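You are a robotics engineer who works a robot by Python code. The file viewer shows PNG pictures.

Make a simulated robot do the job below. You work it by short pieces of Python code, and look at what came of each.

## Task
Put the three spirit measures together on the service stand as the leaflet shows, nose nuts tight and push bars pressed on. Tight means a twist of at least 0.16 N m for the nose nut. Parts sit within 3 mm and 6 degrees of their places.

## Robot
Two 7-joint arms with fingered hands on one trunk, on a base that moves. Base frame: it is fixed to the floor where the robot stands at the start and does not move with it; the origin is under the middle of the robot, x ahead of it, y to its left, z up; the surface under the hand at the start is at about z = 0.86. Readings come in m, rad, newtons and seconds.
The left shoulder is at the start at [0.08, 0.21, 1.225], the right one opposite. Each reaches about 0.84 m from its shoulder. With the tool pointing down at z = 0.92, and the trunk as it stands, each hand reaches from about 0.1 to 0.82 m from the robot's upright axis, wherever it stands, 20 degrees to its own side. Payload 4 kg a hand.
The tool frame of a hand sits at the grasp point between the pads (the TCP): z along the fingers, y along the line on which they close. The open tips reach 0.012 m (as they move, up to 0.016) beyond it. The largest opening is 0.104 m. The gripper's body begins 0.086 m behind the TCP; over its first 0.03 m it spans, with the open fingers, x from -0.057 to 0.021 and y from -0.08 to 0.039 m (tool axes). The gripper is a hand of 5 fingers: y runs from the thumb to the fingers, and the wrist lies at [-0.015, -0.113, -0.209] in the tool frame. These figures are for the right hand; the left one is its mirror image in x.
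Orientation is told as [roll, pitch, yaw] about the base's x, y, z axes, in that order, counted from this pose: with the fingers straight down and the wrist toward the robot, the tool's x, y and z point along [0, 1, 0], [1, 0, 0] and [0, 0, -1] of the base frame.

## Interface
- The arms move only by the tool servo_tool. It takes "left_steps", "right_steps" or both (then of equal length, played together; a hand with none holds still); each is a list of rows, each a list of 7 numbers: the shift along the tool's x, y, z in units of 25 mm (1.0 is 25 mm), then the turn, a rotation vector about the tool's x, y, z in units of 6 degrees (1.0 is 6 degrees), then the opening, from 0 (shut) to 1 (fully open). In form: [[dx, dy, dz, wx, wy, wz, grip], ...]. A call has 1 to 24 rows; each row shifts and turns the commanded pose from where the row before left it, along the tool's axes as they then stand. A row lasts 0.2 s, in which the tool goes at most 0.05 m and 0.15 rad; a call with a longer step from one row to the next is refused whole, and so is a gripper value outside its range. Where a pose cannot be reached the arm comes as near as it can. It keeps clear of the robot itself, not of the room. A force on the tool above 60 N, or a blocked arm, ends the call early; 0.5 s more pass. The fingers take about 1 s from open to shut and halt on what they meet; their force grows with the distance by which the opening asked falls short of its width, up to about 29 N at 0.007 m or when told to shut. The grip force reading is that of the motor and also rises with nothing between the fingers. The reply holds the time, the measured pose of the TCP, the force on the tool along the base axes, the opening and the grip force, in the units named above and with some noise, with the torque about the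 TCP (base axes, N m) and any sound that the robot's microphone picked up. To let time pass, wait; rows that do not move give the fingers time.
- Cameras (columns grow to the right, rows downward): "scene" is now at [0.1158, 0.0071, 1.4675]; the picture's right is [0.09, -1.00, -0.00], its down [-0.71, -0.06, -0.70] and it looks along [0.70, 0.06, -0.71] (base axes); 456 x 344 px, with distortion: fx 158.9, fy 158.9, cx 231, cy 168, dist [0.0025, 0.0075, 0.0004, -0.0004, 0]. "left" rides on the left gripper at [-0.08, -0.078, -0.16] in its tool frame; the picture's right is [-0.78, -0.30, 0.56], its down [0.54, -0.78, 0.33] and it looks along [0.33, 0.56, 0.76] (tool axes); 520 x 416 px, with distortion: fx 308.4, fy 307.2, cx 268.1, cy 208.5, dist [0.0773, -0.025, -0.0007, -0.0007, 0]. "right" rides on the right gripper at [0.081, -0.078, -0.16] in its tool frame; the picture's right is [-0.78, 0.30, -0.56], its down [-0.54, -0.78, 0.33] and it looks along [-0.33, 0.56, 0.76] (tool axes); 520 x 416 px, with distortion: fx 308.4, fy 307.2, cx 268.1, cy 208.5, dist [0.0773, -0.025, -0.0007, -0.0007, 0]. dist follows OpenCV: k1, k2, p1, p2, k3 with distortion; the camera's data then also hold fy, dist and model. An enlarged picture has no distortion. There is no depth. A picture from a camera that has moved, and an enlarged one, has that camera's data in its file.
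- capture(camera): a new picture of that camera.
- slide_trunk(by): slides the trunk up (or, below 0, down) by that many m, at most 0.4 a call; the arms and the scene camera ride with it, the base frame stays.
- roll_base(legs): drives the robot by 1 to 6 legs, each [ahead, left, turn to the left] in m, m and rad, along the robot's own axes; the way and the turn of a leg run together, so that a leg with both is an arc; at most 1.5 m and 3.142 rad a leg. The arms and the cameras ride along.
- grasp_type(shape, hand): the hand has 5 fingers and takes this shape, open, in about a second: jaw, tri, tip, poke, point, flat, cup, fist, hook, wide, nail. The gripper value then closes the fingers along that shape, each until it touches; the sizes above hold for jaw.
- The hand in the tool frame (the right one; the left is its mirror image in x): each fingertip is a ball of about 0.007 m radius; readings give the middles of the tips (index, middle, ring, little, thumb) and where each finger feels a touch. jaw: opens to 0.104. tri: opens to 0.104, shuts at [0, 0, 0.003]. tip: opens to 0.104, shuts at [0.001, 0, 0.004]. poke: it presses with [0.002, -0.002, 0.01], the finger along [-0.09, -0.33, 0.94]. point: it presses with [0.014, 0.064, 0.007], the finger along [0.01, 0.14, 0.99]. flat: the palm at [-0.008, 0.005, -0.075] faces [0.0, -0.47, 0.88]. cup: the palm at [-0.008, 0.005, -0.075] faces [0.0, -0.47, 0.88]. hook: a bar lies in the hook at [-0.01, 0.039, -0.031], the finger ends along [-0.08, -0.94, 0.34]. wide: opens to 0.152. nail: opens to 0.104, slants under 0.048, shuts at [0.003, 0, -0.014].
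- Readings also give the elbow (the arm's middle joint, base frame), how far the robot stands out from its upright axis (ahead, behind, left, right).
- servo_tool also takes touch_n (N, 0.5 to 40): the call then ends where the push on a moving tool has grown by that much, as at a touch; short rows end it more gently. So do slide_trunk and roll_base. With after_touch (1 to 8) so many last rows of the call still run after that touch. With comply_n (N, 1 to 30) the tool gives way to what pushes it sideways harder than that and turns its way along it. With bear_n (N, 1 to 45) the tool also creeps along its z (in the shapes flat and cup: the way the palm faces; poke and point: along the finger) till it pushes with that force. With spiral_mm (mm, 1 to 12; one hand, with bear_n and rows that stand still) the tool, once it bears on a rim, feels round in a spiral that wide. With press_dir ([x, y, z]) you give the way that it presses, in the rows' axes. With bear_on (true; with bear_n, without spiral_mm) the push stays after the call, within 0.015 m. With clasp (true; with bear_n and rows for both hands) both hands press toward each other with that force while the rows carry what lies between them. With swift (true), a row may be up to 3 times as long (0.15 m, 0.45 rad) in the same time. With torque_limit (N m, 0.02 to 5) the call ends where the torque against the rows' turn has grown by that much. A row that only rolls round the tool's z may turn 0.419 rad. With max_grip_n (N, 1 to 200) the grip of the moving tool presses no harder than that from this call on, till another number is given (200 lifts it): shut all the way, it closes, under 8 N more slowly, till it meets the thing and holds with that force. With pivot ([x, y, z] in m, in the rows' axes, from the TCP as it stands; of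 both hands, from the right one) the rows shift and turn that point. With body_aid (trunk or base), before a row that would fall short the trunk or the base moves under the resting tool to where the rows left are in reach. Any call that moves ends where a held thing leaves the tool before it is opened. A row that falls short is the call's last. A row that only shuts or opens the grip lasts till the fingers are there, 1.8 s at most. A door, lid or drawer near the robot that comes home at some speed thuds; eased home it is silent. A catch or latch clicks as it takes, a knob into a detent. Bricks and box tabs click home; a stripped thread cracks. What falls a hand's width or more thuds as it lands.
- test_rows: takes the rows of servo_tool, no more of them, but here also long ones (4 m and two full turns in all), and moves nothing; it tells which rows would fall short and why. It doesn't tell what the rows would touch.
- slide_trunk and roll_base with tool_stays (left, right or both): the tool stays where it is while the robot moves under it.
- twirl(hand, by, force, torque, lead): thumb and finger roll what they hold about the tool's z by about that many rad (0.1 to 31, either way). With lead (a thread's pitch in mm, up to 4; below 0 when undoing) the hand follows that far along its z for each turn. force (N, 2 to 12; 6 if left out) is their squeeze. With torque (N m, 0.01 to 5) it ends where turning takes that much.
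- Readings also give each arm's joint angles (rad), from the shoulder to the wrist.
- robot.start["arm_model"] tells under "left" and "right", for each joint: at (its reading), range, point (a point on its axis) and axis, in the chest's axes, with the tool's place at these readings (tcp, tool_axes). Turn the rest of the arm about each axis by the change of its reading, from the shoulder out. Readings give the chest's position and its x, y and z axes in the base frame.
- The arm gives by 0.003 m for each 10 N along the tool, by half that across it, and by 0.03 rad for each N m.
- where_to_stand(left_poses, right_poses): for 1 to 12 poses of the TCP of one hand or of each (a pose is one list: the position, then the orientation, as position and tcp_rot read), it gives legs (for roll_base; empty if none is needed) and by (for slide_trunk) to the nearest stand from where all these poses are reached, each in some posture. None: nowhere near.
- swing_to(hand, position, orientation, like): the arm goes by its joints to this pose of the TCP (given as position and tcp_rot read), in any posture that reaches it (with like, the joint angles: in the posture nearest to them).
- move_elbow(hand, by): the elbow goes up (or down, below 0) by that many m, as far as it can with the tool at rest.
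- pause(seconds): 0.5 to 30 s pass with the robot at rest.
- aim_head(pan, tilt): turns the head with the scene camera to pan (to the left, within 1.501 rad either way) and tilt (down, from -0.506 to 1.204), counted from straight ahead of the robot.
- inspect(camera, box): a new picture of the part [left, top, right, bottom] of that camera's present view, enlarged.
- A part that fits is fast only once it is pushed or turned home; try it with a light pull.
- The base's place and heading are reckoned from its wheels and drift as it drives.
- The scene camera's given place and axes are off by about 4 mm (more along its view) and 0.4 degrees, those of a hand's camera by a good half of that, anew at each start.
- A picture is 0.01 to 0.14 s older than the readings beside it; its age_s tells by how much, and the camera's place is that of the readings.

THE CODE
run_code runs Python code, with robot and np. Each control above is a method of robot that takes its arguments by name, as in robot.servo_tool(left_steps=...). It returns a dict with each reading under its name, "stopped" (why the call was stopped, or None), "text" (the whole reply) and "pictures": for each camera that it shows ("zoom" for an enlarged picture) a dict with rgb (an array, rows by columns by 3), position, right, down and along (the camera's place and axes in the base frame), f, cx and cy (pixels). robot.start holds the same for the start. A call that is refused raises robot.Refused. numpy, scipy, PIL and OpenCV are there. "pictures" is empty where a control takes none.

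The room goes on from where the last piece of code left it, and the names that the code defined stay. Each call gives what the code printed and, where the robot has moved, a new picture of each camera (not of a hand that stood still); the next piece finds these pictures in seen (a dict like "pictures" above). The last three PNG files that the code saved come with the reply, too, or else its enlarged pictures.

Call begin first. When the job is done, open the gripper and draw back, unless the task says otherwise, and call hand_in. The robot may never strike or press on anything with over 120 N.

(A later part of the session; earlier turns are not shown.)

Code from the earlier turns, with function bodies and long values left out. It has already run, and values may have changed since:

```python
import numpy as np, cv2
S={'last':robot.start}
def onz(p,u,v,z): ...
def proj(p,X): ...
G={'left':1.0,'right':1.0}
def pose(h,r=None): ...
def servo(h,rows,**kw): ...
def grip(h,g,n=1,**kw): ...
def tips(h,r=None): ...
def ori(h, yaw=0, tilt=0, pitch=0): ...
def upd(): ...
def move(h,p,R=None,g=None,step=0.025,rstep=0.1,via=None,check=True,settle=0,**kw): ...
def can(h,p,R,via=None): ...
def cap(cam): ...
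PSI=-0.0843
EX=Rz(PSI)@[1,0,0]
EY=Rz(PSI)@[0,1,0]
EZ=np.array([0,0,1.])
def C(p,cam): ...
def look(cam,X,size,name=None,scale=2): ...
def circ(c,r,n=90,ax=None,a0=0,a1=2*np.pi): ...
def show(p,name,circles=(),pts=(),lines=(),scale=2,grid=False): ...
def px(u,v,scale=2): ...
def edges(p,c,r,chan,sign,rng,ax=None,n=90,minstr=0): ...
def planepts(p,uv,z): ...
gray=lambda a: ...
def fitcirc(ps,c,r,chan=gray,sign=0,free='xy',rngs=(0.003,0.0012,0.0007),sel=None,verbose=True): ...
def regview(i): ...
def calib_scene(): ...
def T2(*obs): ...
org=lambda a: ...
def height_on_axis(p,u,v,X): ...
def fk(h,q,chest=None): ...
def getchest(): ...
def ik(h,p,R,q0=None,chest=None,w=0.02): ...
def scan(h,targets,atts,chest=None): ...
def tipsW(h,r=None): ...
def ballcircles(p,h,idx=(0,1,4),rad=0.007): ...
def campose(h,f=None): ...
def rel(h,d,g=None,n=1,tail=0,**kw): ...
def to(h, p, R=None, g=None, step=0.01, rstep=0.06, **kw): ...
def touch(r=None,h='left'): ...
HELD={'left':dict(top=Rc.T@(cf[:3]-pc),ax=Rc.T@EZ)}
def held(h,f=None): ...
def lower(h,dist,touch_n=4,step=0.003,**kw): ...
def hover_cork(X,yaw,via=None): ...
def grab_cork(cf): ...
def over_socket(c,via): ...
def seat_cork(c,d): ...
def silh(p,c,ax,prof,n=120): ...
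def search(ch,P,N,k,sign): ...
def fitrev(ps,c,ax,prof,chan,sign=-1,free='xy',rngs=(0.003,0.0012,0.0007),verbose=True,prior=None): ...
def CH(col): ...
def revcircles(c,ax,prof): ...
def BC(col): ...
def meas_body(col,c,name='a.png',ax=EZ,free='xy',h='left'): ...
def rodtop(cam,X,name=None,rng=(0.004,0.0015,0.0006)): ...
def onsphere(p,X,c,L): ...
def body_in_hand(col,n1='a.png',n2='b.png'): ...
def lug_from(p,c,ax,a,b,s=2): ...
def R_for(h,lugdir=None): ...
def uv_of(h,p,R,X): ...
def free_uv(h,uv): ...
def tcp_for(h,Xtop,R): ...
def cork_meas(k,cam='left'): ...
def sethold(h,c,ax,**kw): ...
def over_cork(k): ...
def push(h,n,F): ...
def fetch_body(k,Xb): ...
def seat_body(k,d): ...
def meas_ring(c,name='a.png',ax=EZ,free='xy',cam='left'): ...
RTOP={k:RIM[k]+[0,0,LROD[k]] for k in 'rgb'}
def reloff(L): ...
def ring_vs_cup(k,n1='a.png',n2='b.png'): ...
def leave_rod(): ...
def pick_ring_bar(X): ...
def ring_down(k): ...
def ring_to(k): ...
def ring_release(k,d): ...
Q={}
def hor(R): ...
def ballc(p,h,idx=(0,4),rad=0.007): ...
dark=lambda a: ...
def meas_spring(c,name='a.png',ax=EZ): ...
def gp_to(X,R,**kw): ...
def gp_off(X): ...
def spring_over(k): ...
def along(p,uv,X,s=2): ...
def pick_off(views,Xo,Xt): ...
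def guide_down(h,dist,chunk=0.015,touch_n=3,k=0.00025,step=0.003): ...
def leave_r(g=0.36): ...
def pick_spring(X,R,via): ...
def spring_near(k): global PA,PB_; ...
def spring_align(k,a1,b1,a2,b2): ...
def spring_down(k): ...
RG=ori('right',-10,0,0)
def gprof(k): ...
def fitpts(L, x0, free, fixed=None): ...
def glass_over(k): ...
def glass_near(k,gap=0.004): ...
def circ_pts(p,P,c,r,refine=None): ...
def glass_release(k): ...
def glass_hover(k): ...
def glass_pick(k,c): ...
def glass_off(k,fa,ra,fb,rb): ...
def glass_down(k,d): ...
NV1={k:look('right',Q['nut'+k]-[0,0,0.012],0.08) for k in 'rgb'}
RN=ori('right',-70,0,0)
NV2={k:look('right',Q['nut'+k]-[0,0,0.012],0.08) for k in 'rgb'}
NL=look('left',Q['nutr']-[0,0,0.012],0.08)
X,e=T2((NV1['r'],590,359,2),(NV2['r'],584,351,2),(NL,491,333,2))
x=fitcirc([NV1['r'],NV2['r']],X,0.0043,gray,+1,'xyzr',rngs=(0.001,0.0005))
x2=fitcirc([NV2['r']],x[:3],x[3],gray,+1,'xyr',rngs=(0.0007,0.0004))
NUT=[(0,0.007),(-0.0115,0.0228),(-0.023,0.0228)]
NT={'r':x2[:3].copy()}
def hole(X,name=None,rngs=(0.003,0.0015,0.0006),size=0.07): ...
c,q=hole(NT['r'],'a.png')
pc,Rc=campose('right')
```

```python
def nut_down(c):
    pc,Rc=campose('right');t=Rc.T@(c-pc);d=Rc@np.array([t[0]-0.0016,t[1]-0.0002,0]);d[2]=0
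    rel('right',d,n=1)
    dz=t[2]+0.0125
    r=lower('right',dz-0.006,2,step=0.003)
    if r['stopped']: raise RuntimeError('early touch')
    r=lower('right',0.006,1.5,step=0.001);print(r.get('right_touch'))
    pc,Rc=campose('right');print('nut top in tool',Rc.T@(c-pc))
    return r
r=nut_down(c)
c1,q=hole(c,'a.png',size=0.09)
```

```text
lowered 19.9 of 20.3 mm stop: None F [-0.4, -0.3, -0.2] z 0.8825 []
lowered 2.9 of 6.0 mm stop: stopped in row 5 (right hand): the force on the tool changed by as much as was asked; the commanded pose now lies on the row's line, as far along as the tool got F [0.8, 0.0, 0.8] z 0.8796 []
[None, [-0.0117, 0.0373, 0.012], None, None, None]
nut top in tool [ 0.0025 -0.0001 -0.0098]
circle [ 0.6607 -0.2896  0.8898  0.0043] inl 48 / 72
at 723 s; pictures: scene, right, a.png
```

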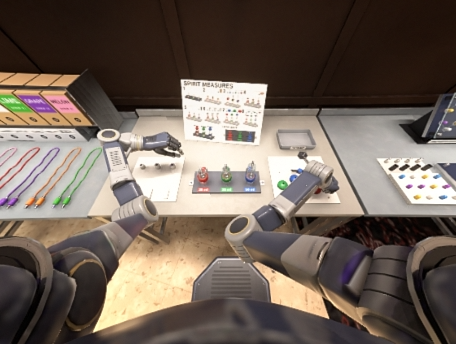

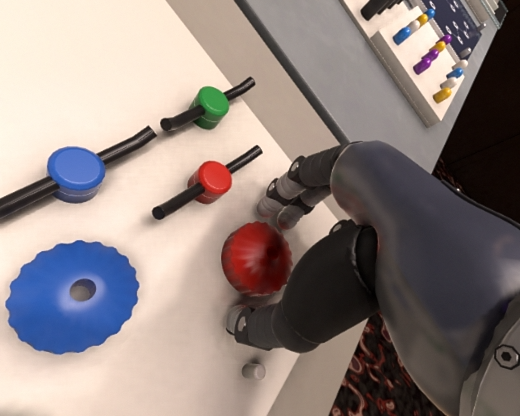

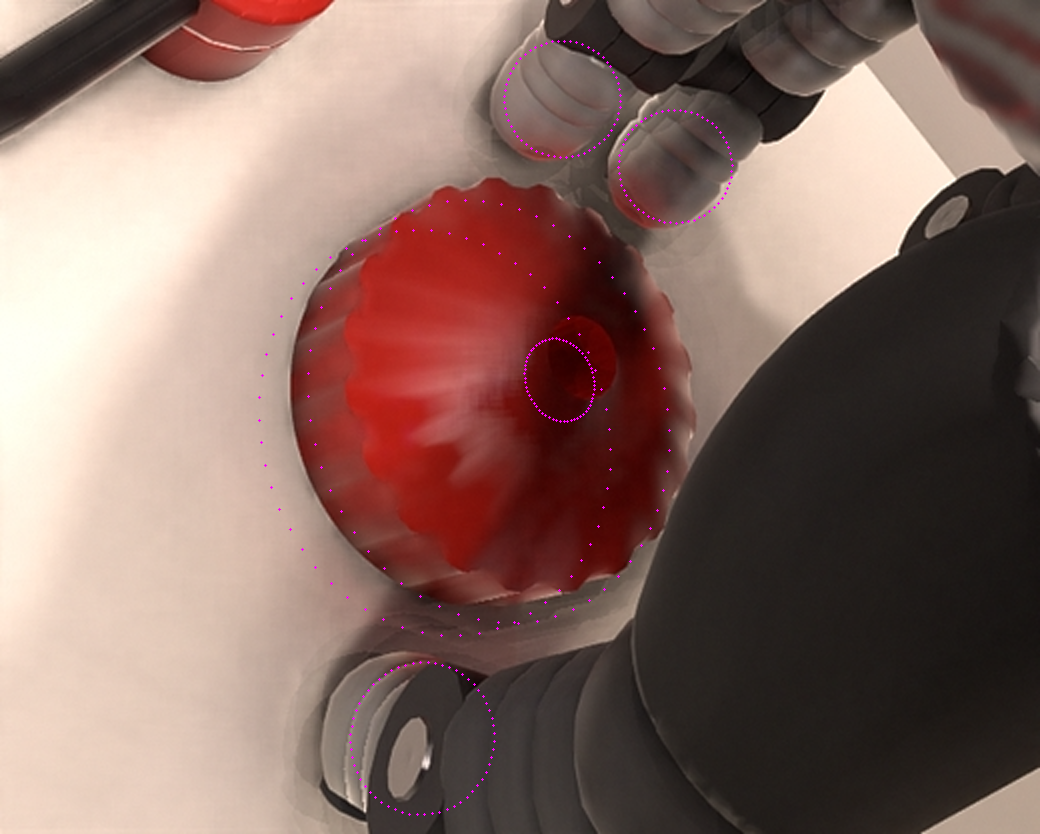

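```python
def nut_grip(k):
    rel('right',[0,0,0.0004])
    grip('right',0.49,max_grip_n=5);grip('right',0.0,max_grip_n=5)
    r=grip('right',0.0,max_grip_n=12);print(r['right_touch'],r['right_grip_width'],r['right_gripper_force'])
    r=rel('right',[0,0,0.03],n=5,tail=1);print(r['right_touch'],r['right_gripper_force'])
    pc,Rc=campose('right');c0=pc+Rc@np.array([0.0016,0.0002,-0.0098])
    q=look('right',c0-[0,0,0.01],0.075)
    c,ax=fitrev([q],c0,EZ,NUT,BC(k),free='xy')
    show(q,'a.png',circles=revcircles(c,ax,NUT[1:])+[(c,0.0043)])
    sethold('right',c,ax);print(HELD['right'])
    b=look('left',c-[0,0,0.01],0.08)
    if b is not None: show(b,'b.png',circles=revcircles(c,ax,NUT))
    return q,b
q,b=nut_grip('r')
```

```text
[[0.0086, 0.0226, 0.0049], [-0.0058, 0.0219, 0.0027], None, None, [0.0006, -0.0206, 0.0029]] 0.0397 9.1
[[0.0077, 0.022, 0.0039], [-0.0054, 0.0221, 0.003], None, None, [0.0002, -0.0217, 0.0024]] 8.1
rev [ 0.6598 -0.2931  0.9208] ax [0. 0. 1.] inl 62 / 96
{'top': array([ 0.0018,  0.0002, -0.0098]), 'ax': array([-0.0012,  0.0008, -1.    ])}
at 727 s; pictures: scene, right, a.png, b.png
```

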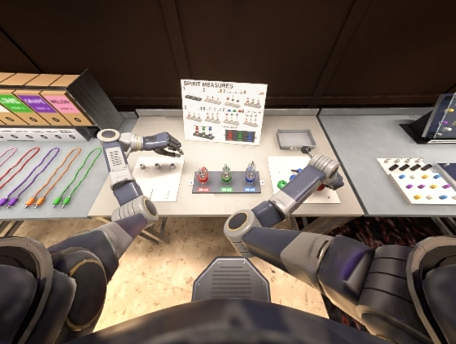

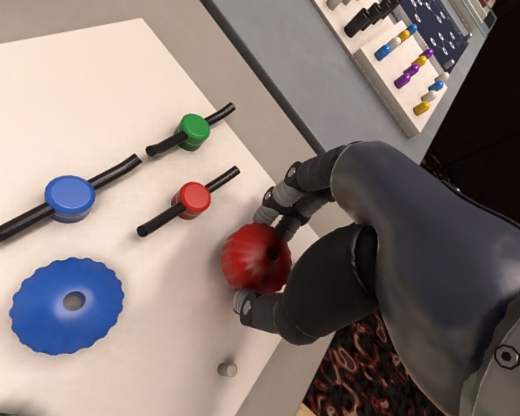

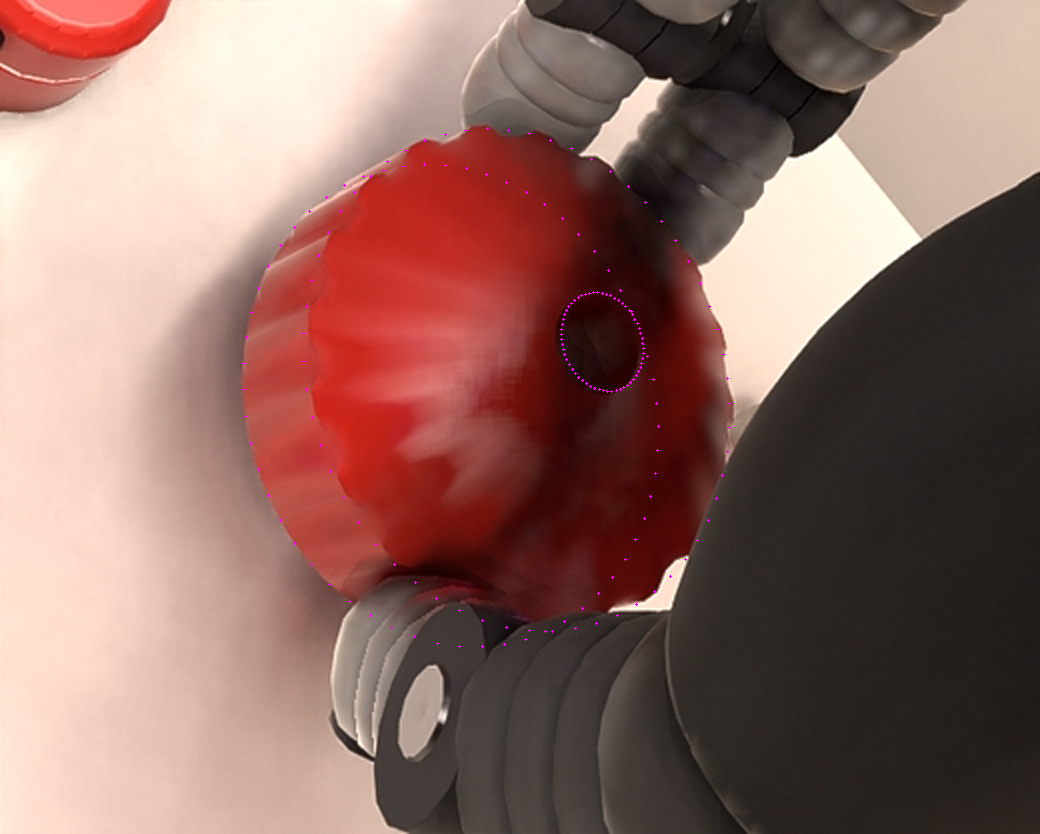

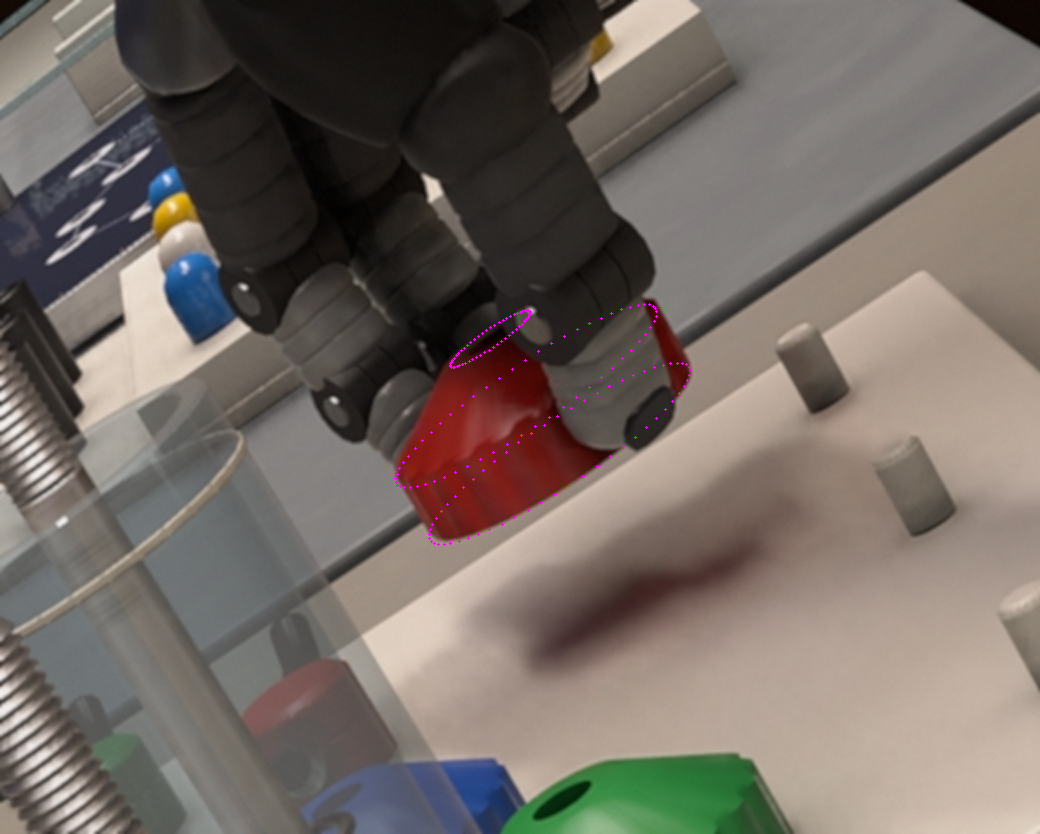

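```python
HN=0.023
def nut_beside(k,R=None):
    R=RG if R is None else R
    tgt=tcp_for('right',RTOP[k]-0.028*EY+[0,0,HN+0.004],R);p0,Ra=pose('right');zt=1.07
    via=[([p0[0],p0[1],0.98],Ra),([0.65,-0.14,zt],R),(np.r_[(tgt-0.07*EX)[:2],zt],R),(np.r_[tgt[:2],max(tgt[2],zt-0.02)],R)]
    r=move('right',tgt,R,via=via,step=0.025);upd()
    return nut_views(k)
def nut_views(k):
    c,ax=held('right');m=(c-[0,0,0.012]+RTOP[k])/2
    a=look('right',m,0.075);b=look('left',m,0.07)
    ca,_=fitrev([a],c,ax,NUT,BC(k),free='xy');cb,_=fitrev([b],c,ax,NUT,BC(k),free='xz')
    show(a,'a.png',circles=revcircles(ca,ax,NUT[1:])+[(ca,0.0043),(RTOP[k],0.003)]);show(b,'b.png',circles=revcircles(cb,ax,NUT)+[(RTOP[k],0.003)])
    return a,b,ca,cb
PA,PB_,ca,cb=nut_beside('r')
```

```text
rev [0.7393 0.1779 1.0211] ax [-0.002 -0.004  1.   ] inl 69 / 99
rev [0.7399 0.1772 1.0224] ax [-0.002 -0.004  1.   ] inl 72 / 98
at 735 s; pictures: scene, right, a.png, b.png
```

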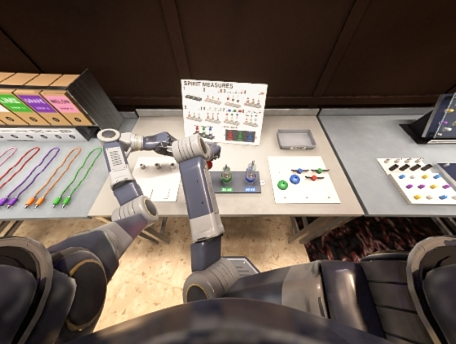

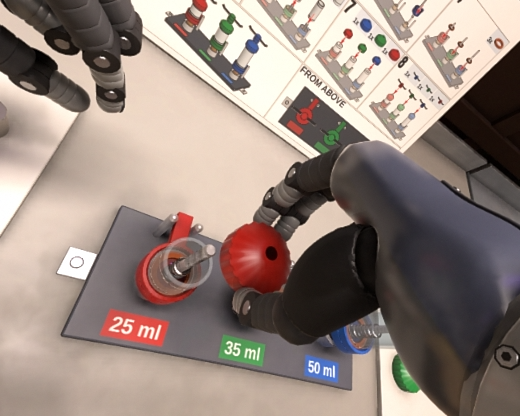

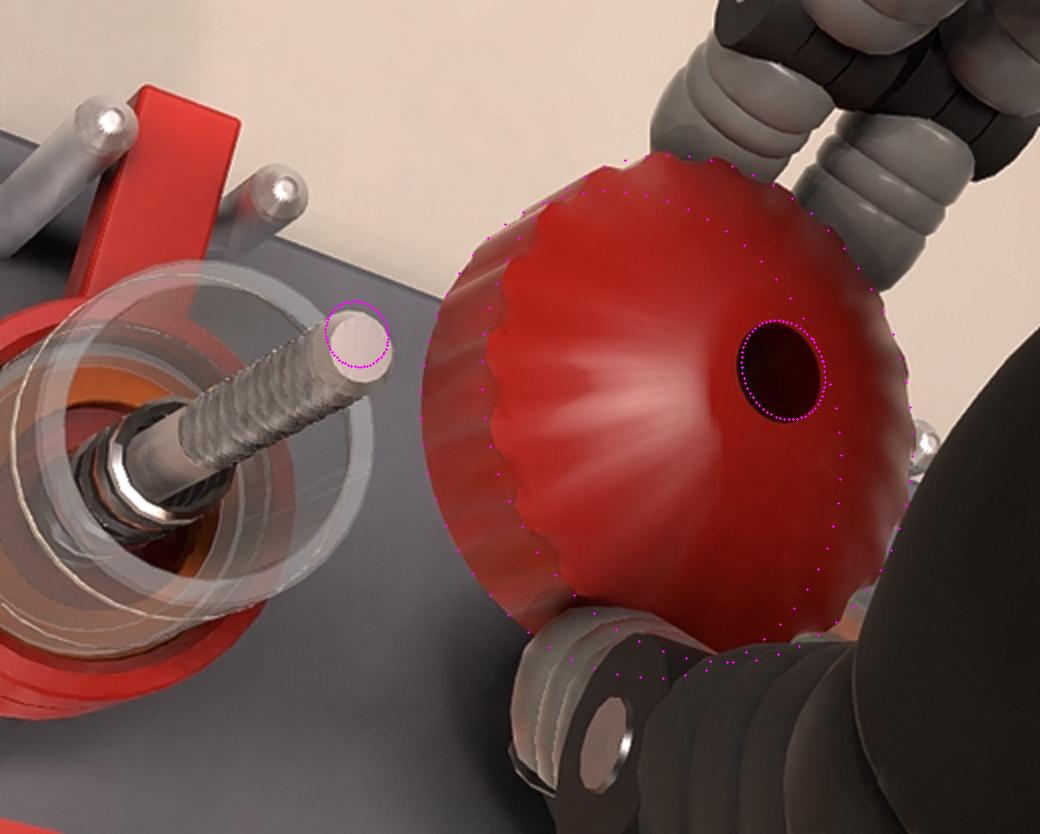

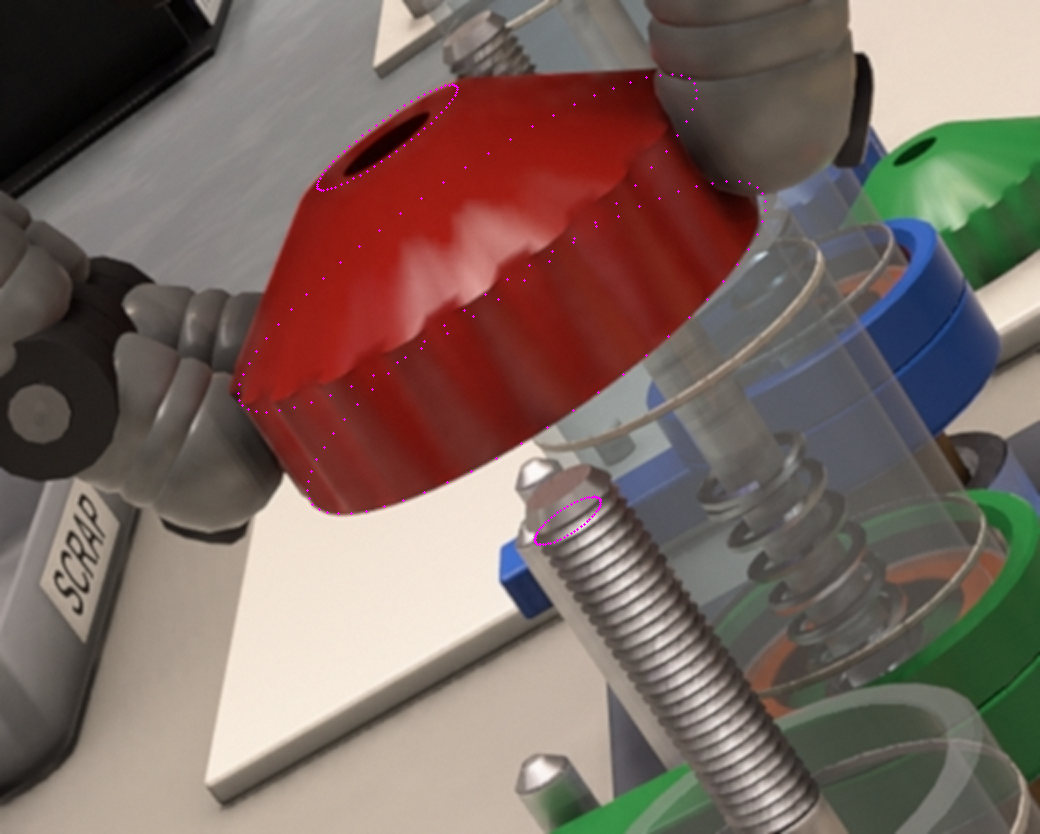

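```python
def nut_off(k,pa,pb):
    ax=held('right')[1]
    d,e=reloff([(PA['position'],ca-0.019*ax,along(PA,pa,RTOP[k])),(PB_['position'],cb-0.019*ax,along(PB_,pb,RTOP[k]))]);print('mouth - rod top',d*1000,e);return d
d=nut_off('r',(361,345),(560,487))
rel('right',[-d[0],-d[1],0],n=4,tail=2)
c,ax=held('right');b=look('left',c-[0,0,0.022],0.07)
cb,_=fitrev([b],c,ax,NUT,BC('r'),free='xz');show(b,'b.png',circles=revcircles(cb,ax,NUT),lines=[(cb+0.01*ax,cb-0.06*ax),(cb+0.004*EX,cb+0.004*EX-0.06*ax),(cb-0.004*EX,cb-0.004*EX-0.06*ax)])
a=look('right',c-[0,0,0.03],0.09)
ca,_=fitrev([a],c,ax,NUT,BC('r'),free='xy');show(a,'a.png',circles=revcircles(ca,ax,NUT[1:])+[(np.r_[ca[:2],0.956],0.018),(np.r_[ca[:2],0.925],0.0228)])
```

```text
mouth - rod top [ -1.3217 -27.9303   7.1733] [0.09, 0.09]
rev [0.742  0.2054 1.0221] ax [-0.004 -0.003  1.   ] inl 69 / 98
rev [0.7417 0.2061 1.0208] ax [-0.004 -0.003  1.   ] inl 68 / 98
at 736 s; pictures: scene, right, b.png, a.png
```

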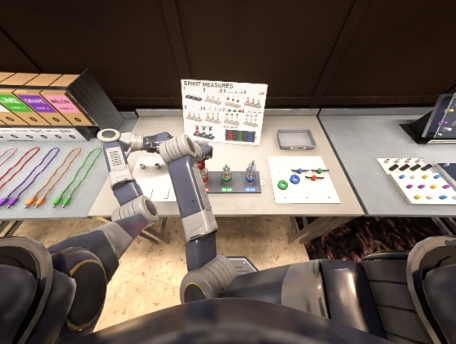

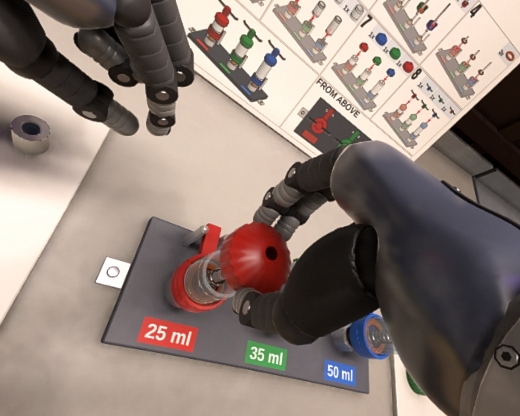

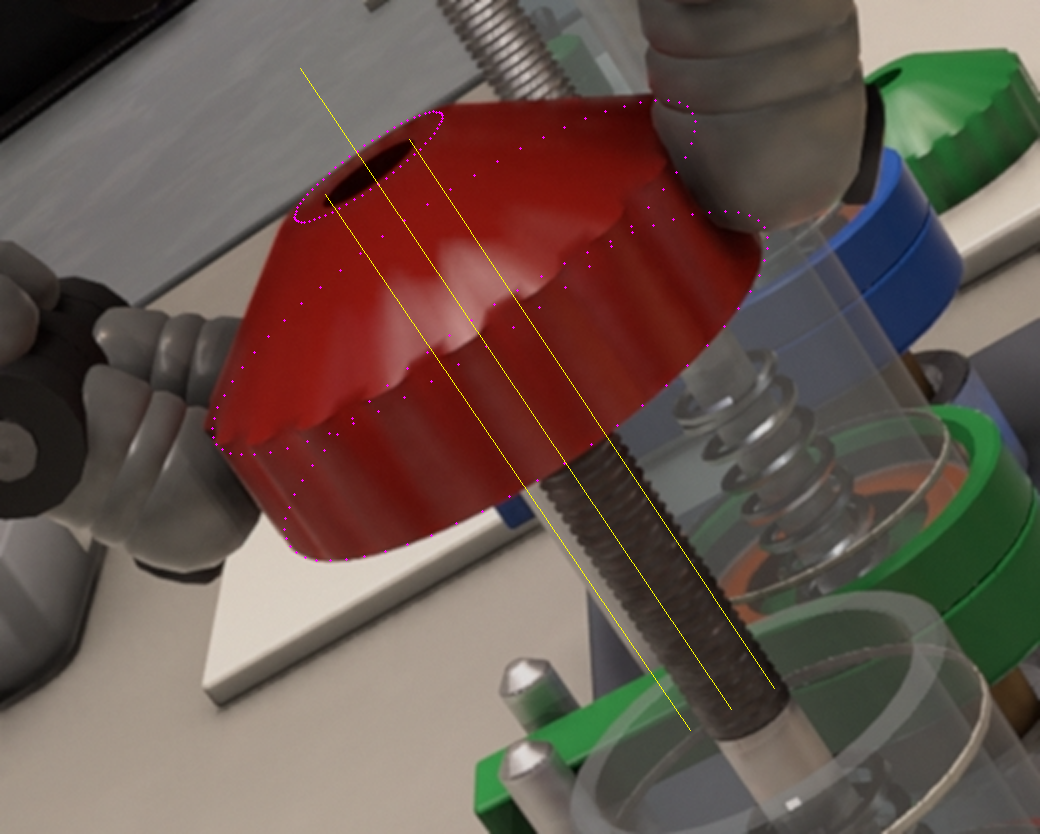

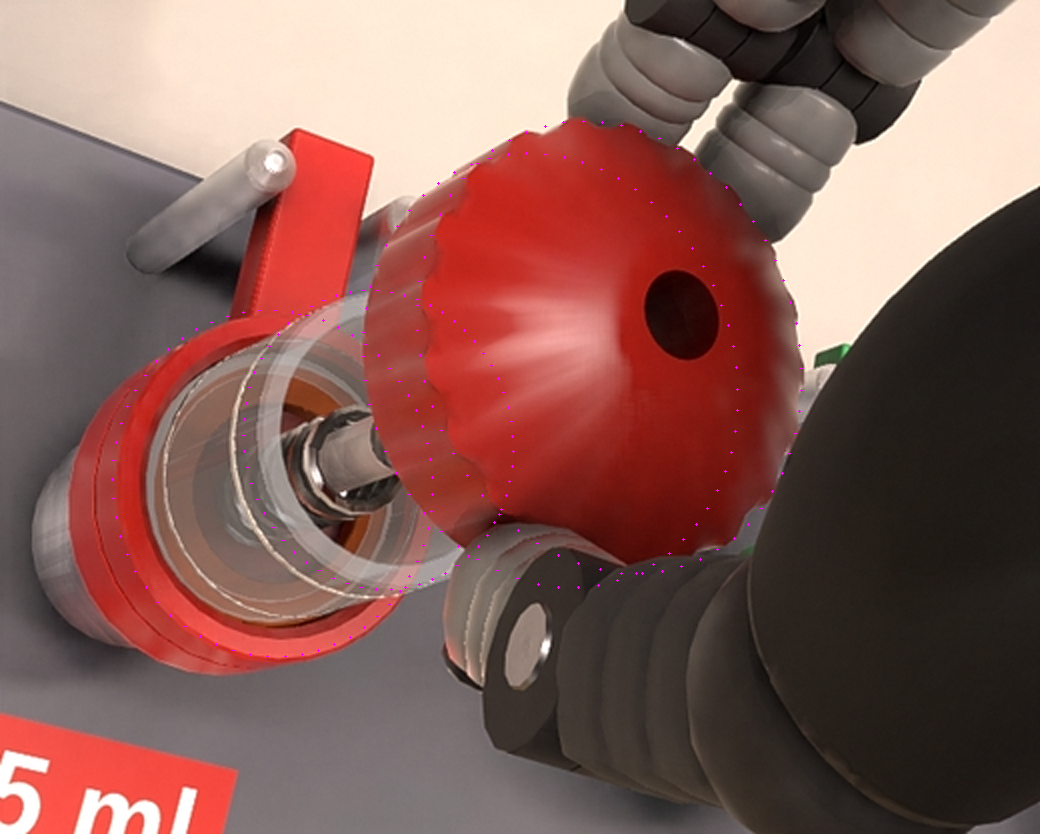

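```python
rel('right',-0.0009*EX,n=1,tail=1)
z0=pose('right')[0][2]
r=lower('right',0.016,2,step=0.001)
r=upd();print(r['right_mean force'],r['right_wrist_torque'])
def side(k,name='b.png'):
    c,ax=held('right');b=look('left',c-[0,0,0.022],0.07)
    cb,_=fitrev([b],c,ax,NUT,BC(k),free='xz');show(b,name,circles=revcircles(cb,ax,NUT),lines=[(cb+0.01*ax,cb-0.06*ax),(cb+0.004*EX,cb+0.004*EX-0.06*ax),(cb-0.004*EX,cb-0.004*EX-0.06*ax)])
    print('nut top - rod top',(cb[2]-RTOP[k][2])*1000);return cb
side('r')
```

```text
lowered 15.4 of 16.0 mm stop: None F [0.0, 0.0, 0.1] z 0.9958 []
[-0.05, -0.13, -0.06] [0.0, 0.0, 0.02]
rev [0.7413 0.2053 1.006 ] ax [-0.003 -0.004  1.   ] inl 46 / 91
nut top - rod top 12.397713634812346
at 741 s; pictures: scene, right, b.png
```

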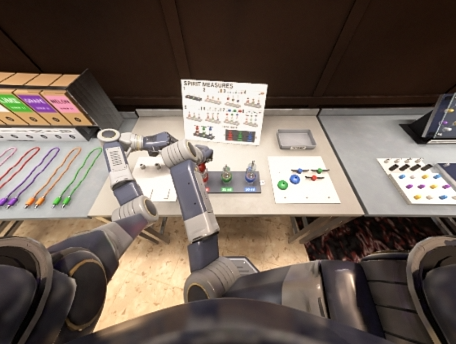

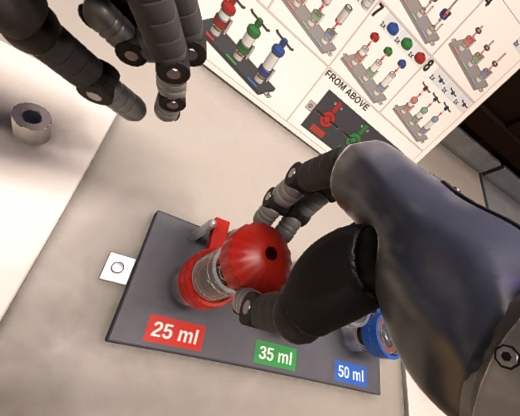

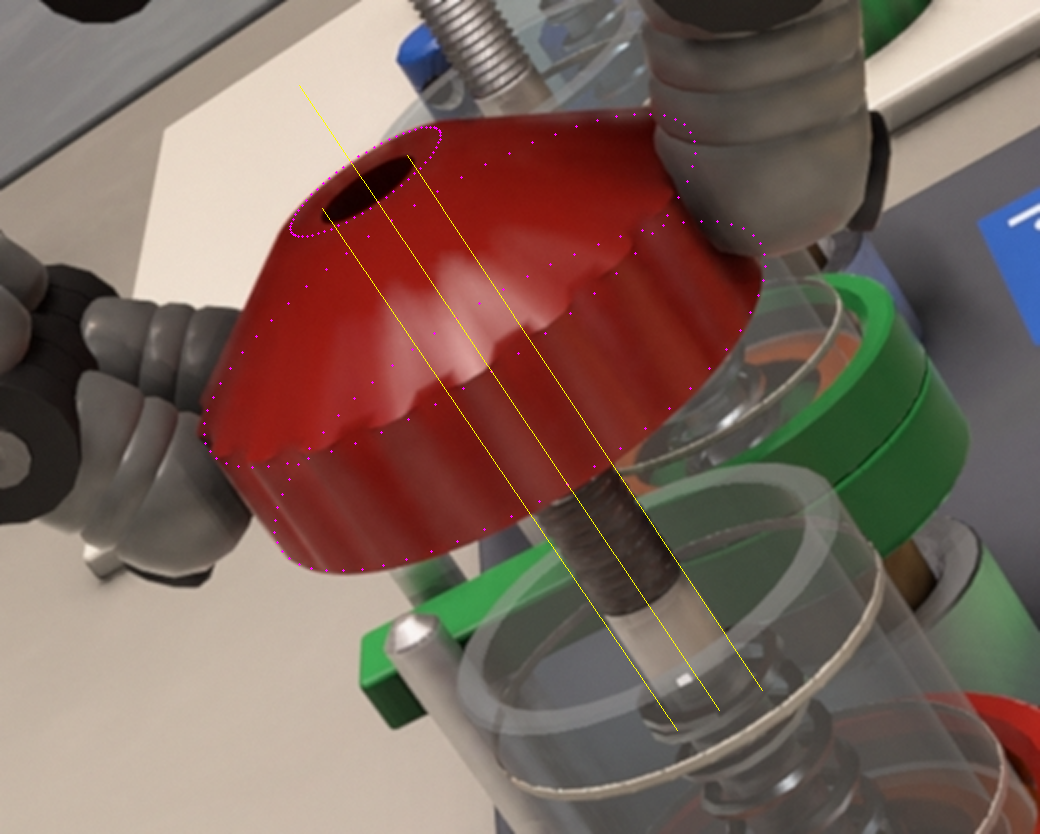

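```python
for i in range(2):
    r=lower('right',0.016,2,step=0.001)
    s=r['stopped'];r=upd();print(r['right_mean force'],r['right_wrist_torque'])
    if s: break
cb=side('r')
look('right',cb-[0,0,0.02],0.09,'a.png');
```

```text
lowered 17.2 of 16.0 mm stop: None F [0.1, -0.2, -0.9] z 0.9786 []
[-0.21, 0.11, -0.01] [0.02, -0.01, 0.03]
lowered 6.2 of 16.0 mm stop: stopped in row 9 (right hand): the force on the tool changed by as much as was asked; the commanded pose now lies on the row's line, as far along as the tool got F [0.1, -0.4, 1.1] z 0.9724 []
[-0.15, -0.17, 0.74] [0.03, -0.05, -0.03]
rev [0.7416 0.2049 0.9846] ax [-0.003 -0.004  1.   ] inl 45 / 91
nut top - rod top -8.993025228507756
at 747 s; pictures: scene, right, b.png, a.png
```

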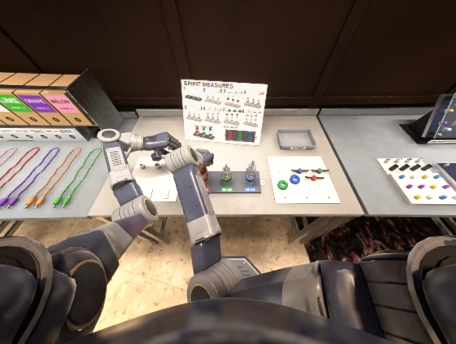

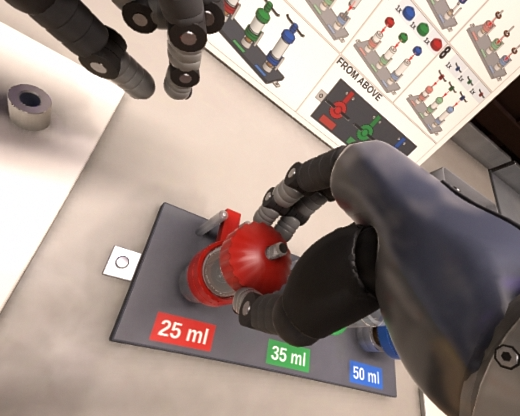

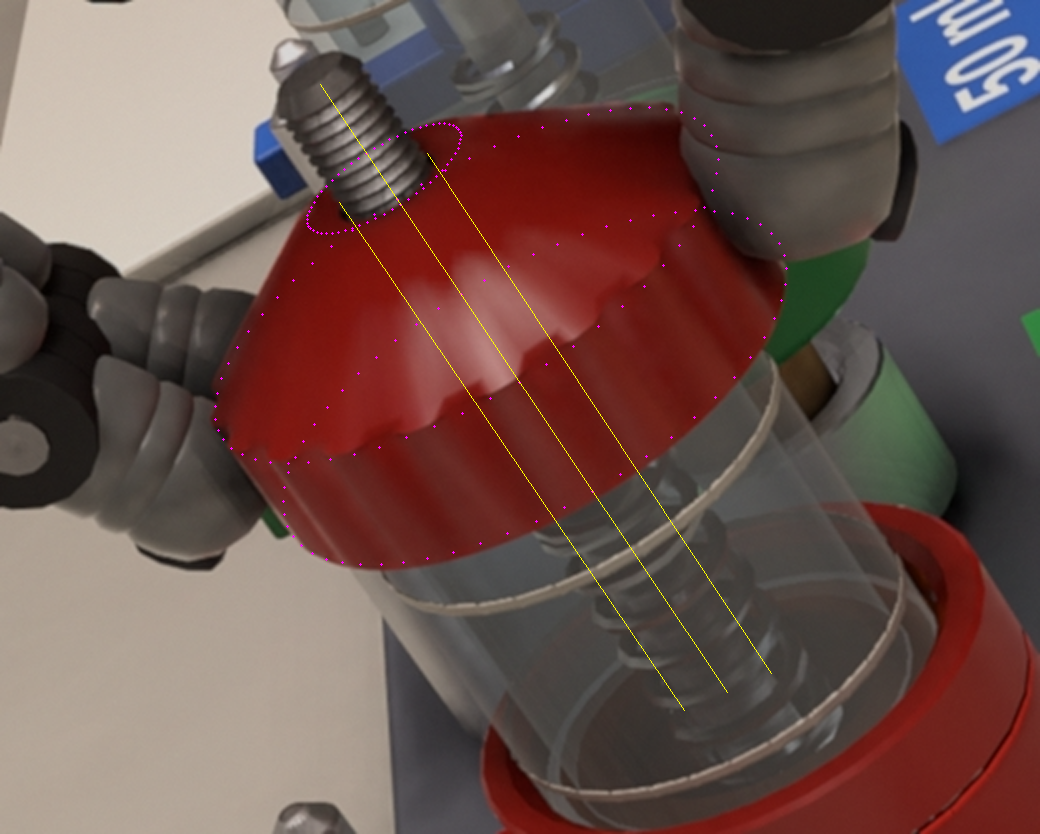

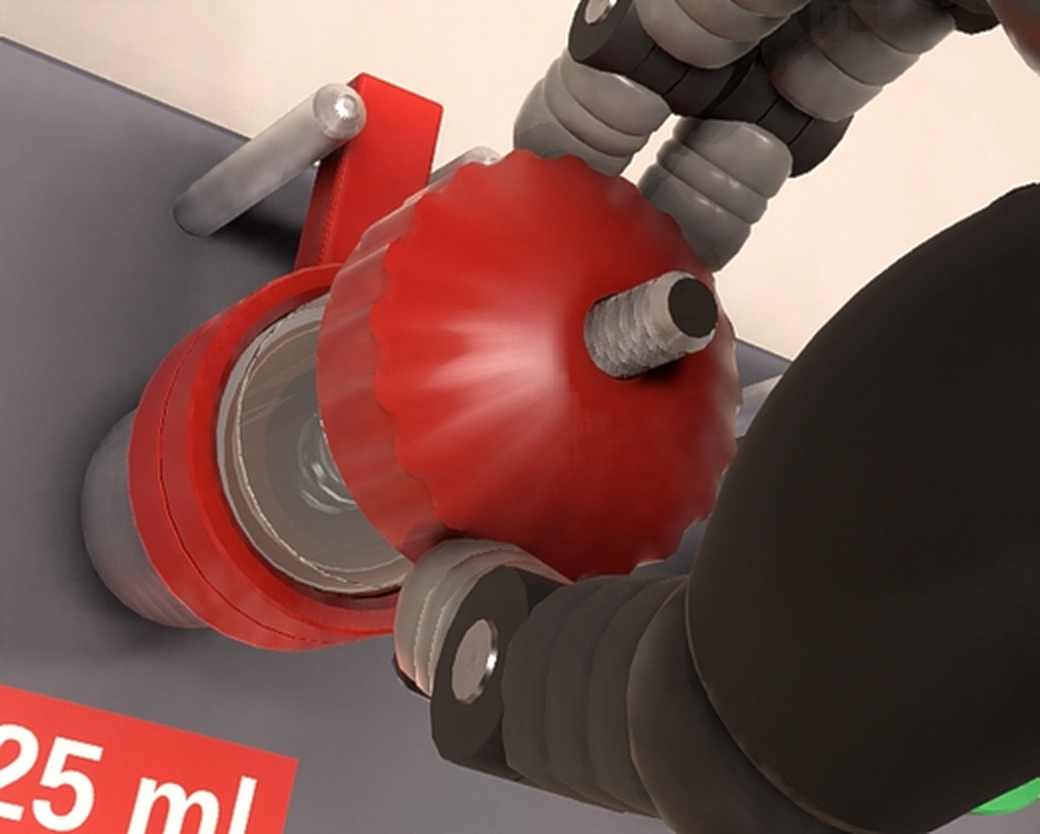

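```python
s=cap('scene');s=C(s,'scene')
z=robot.inspect(camera='scene',box=[0,50,230,220])['pictures']['zoom'];show(z,'a.png')
for uv in [(100,141),(122,124),(110,135),(0,141)]:
    print(uv,onz(s,*uv,0.86))
print(S['last']["right joints allow a turn about the tool's z of"] if "right joints allow a turn about the tool's z of" in S['last'] else None)
p0,Ra=pose('right')
for yaw in (-100,-80,-60,30,50,70,90):
    print(yaw,can('right',p0,ori('right',yaw,0,0)))
```

```text
(100, 141) [1.0681 0.7954 0.86  ]
(122, 124) [1.2088 0.7177 0.86  ]
(110, 135) [1.1138 0.7569 0.86  ]
(0, 141) [1.1085 1.3171 0.86  ]
None
-100 (False, 'right hand would fall short: row 11 (row 11: joint 4 at its end (1 is at the shoulder); short by 0.001 m and 0.14 rad; no clear posture reaches the last pose from here; it does with the base 0.1 m ahead and 0.0 to the left; it does with the tool turned by [0.14, -0.227, 0.0] rad about the base axes; with body_aid the robot looks for a place from which the rows are in reach)')
-80 (True, 'every row is in reach')
-60 (True, 'every row is in reach')
30 (True, 'every row is in reach')
50 (True, 'every row is in reach')
70 (True, 'every row is in reach')
90 (True, 'every row is in reach')
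at 747 s; pictures: scene, a.png
```

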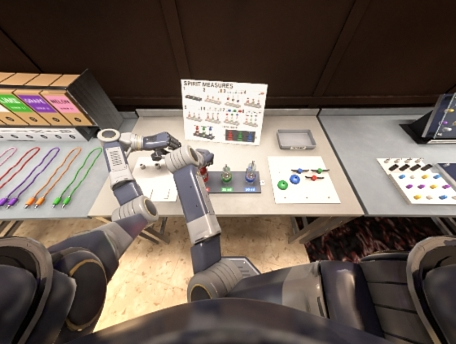

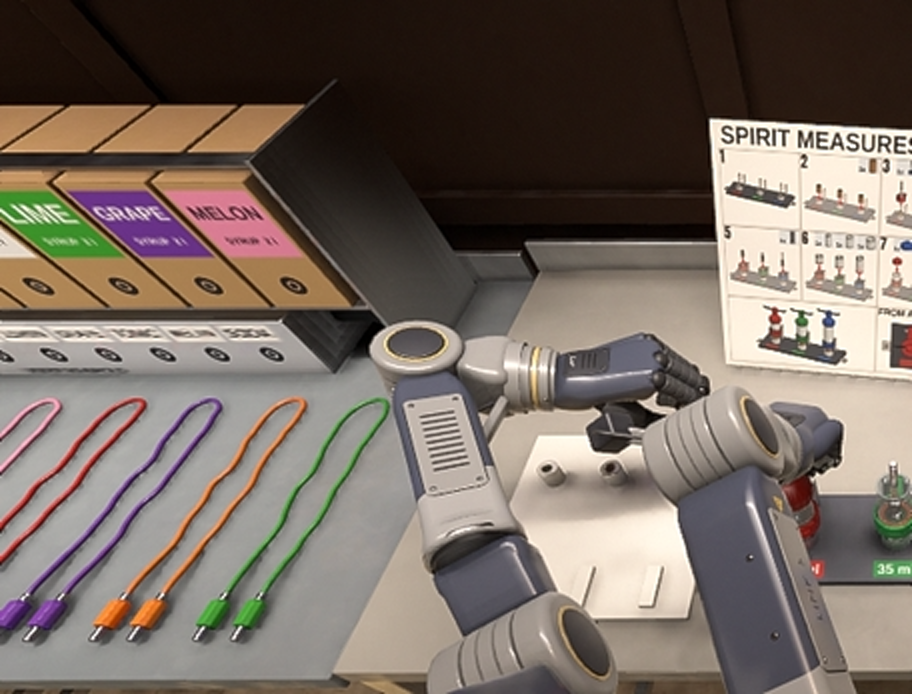

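```python
r=rel('left',0.06*EY,n=4)
def turn(deg,per=2.0,**kw):
    n=int(np.ceil(abs(deg)/6/per));w=deg/6/n
    r=servo('right',[[0,0,0,0,0,float(w),G['right']]]*n,**kw)
    return r
def yawof(h='right'):
    R=pose(h)[1];return np.degrees(np.arctan2(R[1,1],R[0,1])-PSI)
def rep(r):
    print('yaw %.1f z %.4f'%(yawof(),r['right_position'][2]),'F',r['right_ft_force'],'T',r['right_wrist_torque'],'gf',r['right_gripper_force'],r['stopped'],[l for l in r['text'].split('\n') if 'sound' in l.lower()])
r=turn(50,per=1.0,bear_n=3,torque_limit=0.12,pivot=[0.001,0.0006,0]);rep(r);print(r['text'])
r=upd();rep(r);print(r['right_mean force'])
side('r');
```

```text
yaw -60.1 z 0.9728 F [-0.4, 0.5, 3.5] T [0.04, 0.0, 0.04] gf 11.8 None []
time: 751.4
left_position: [0.8206, 0.3523, 0.9929]
left_tcp_rot: [-0.002, -0.613, -1.441]
left_ft_force: [0.3, 0.2, 0.3]
left_wrist_torque: [0.02, 0.07, -0.01]
left_grip_width: 0.0041
left_gripper_force: 0.0
left_shape: tip
left_fingertips: [[-0.0004, 0.0088, 0.0042], [0.0084, -0.004, -0.0468], [0.0257, -0.0068, -0.0546], [0.0357, -0.0079, -0.0621], [0.0001, -0.0103, 0.0021]]
left_joint angles: [0.494, 0.881, 0.202, 0.712, 1.079, -1.967, -1.691]
left_elbow: [0.5489, 0.4049, 1.0745]
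right_position: [0.7402, 0.2042, 0.9728]
right_tcp_rot: [0.0, -0.005, -1.133]
right_ft_force: [-0.4, 0.5, 3.5]
right_wrist_torque: [0.04, 0.0, 0.04]
right_grip_width: 0.0384
right_gripper_force: 11.8
right_shape: tri
right_fingertips: [[0.0083, 0.0269, 0.0039], [-0.009, 0.0265, 0.0036], [-0.0265, -0.0045, -0.0658], [-0.0367, -0.0063, -0.0715], [0.0007, -0.0267, 0.0028]]
right_touch: [[0.0099, 0.0213, 0.0046], [-0.0062, 0.0217, 0.003], -, -, [0.0003, -0.0211, 0.0025]]
right_joint angles: [-1.223, 1.166, 0.984, 0.733, -1.524, -1.67, 1.632]
right_elbow: [0.4107, 0.1577, 1.1549]
right joints allow a turn about the tool's z of: [0.524, -3.665]
trunk travel left (down, up): [-0.659, 0.181]
robot x, y, heading: [0.2501, 0.1168, -0.083]
stands out: [0.603, 0.27, 0.541, 0.291]
chest position: [0.2554, 0.1224, 1.2841]
chest axes: [[0.9965, -0.0832, -0.0024], [0.0832, 0.9965, -0.002], [0.0026, 0.0018, 1.0]]
head pan, tilt: [-0.002, 0.949]
yaw -60.1 z 0.9728 F [0.6, 1.1, 3.8] T [0.03, -0.04, 0.04] gf 12.1 None []
[-0.49, 0.08, 3.41]
rev [0.7435 0.206  0.9834] ax [-0.005  0.001  1.   ] inl 40 / 73
nut top - rod top -10.249808631416336
at 752 s; pictures: scene, right, left, b.png
```

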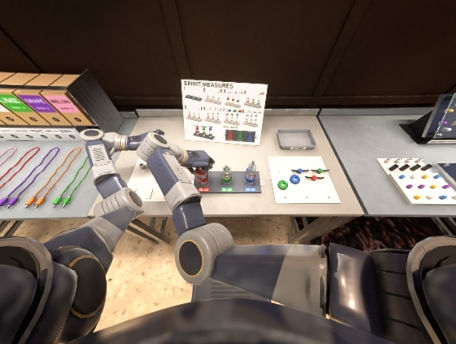

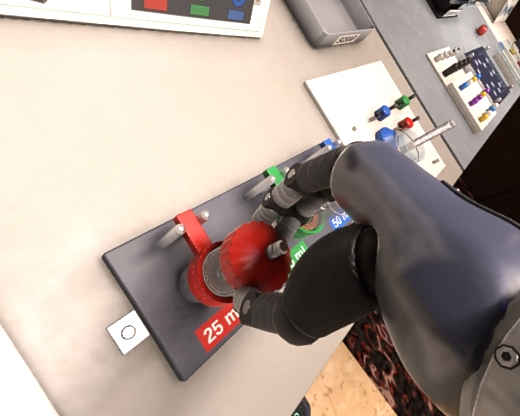

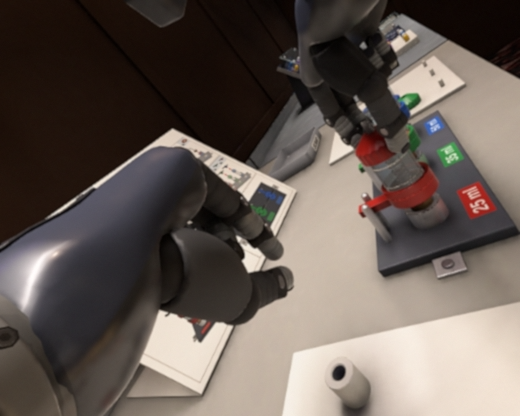

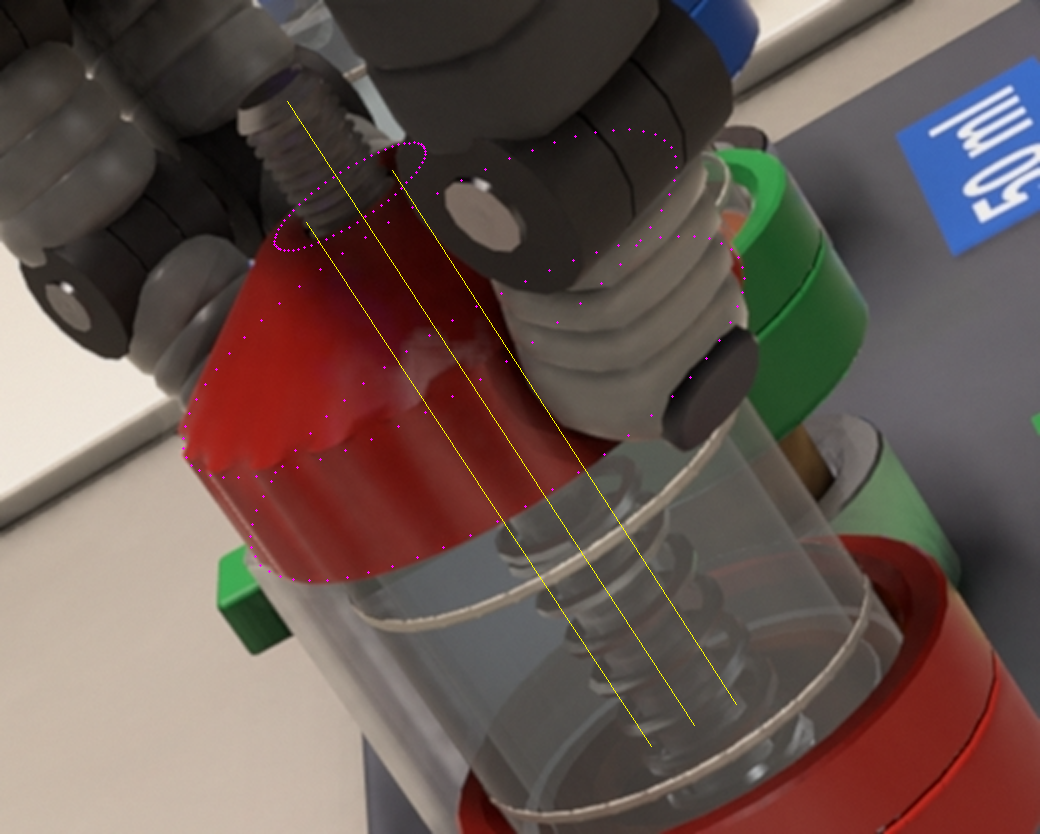

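```python
PIV=[0.001,0.0006,0]
TOT={'r':50.0}
def stroke(k,y0=50,y1=-60,gripn=7,bear=2,tl=0.10,per=2.0,lead=None):
    grip('right',0.56)
    turn(yawof()-y0,per=3.0,pivot=PIV)
    grip('right',0.47,max_grip_n=5);r=grip('right',0.0,max_grip_n=gripn)
    ya=yawof();kw=dict(bear_n=bear) if bear else {}
    n=int(np.ceil((ya-y1)/6/per));w=(ya-y1)/6/n;dz=0 if lead is None else lead*(ya-y1)/360/n/25
    r=servo('right',[[0,0,float(dz),0,0,float(w),0.0]]*n,torque_limit=tl,pivot=PIV,**kw)
    TOT[k]+=ya-yawof();rep(r);return r
for i in range(3):
    r=stroke('r')
    if r['stopped']: break
print(TOT,r['right_touch'])
grip('right',0.56);turn(yawof()+10,per=3,pivot=PIV);upd()
side('r');
```

```text
yaw -59.9 z 0.9704 F [-0.6, 0.3, 1.8] T [0.02, 0.04, 0.04] gf 6.8 None []
yaw -60.3 z 0.9686 F [-1.1, 0.8, 2.4] T [0.04, -0.01, 0.06] gf 7.4 None []
yaw -60.1 z 0.9682 F [0.0, 0.3, 2.4] T [0.05, 0.02, 0.04] gf 7.1 None []
{'r': np.float64(379.8518026568149)} [[0.0079, 0.0206, 0.0048], [-0.006, 0.0208, 0.0064], None, None, [-0.0003, -0.0232, 0.0034]]
rev [0.7424 0.2052 0.9818] ax [-0.007 -0.004  1.   ] inl 69 / 109
nut top - rod top -11.874522774302122
at 778 s; pictures: scene, right, b.png
```

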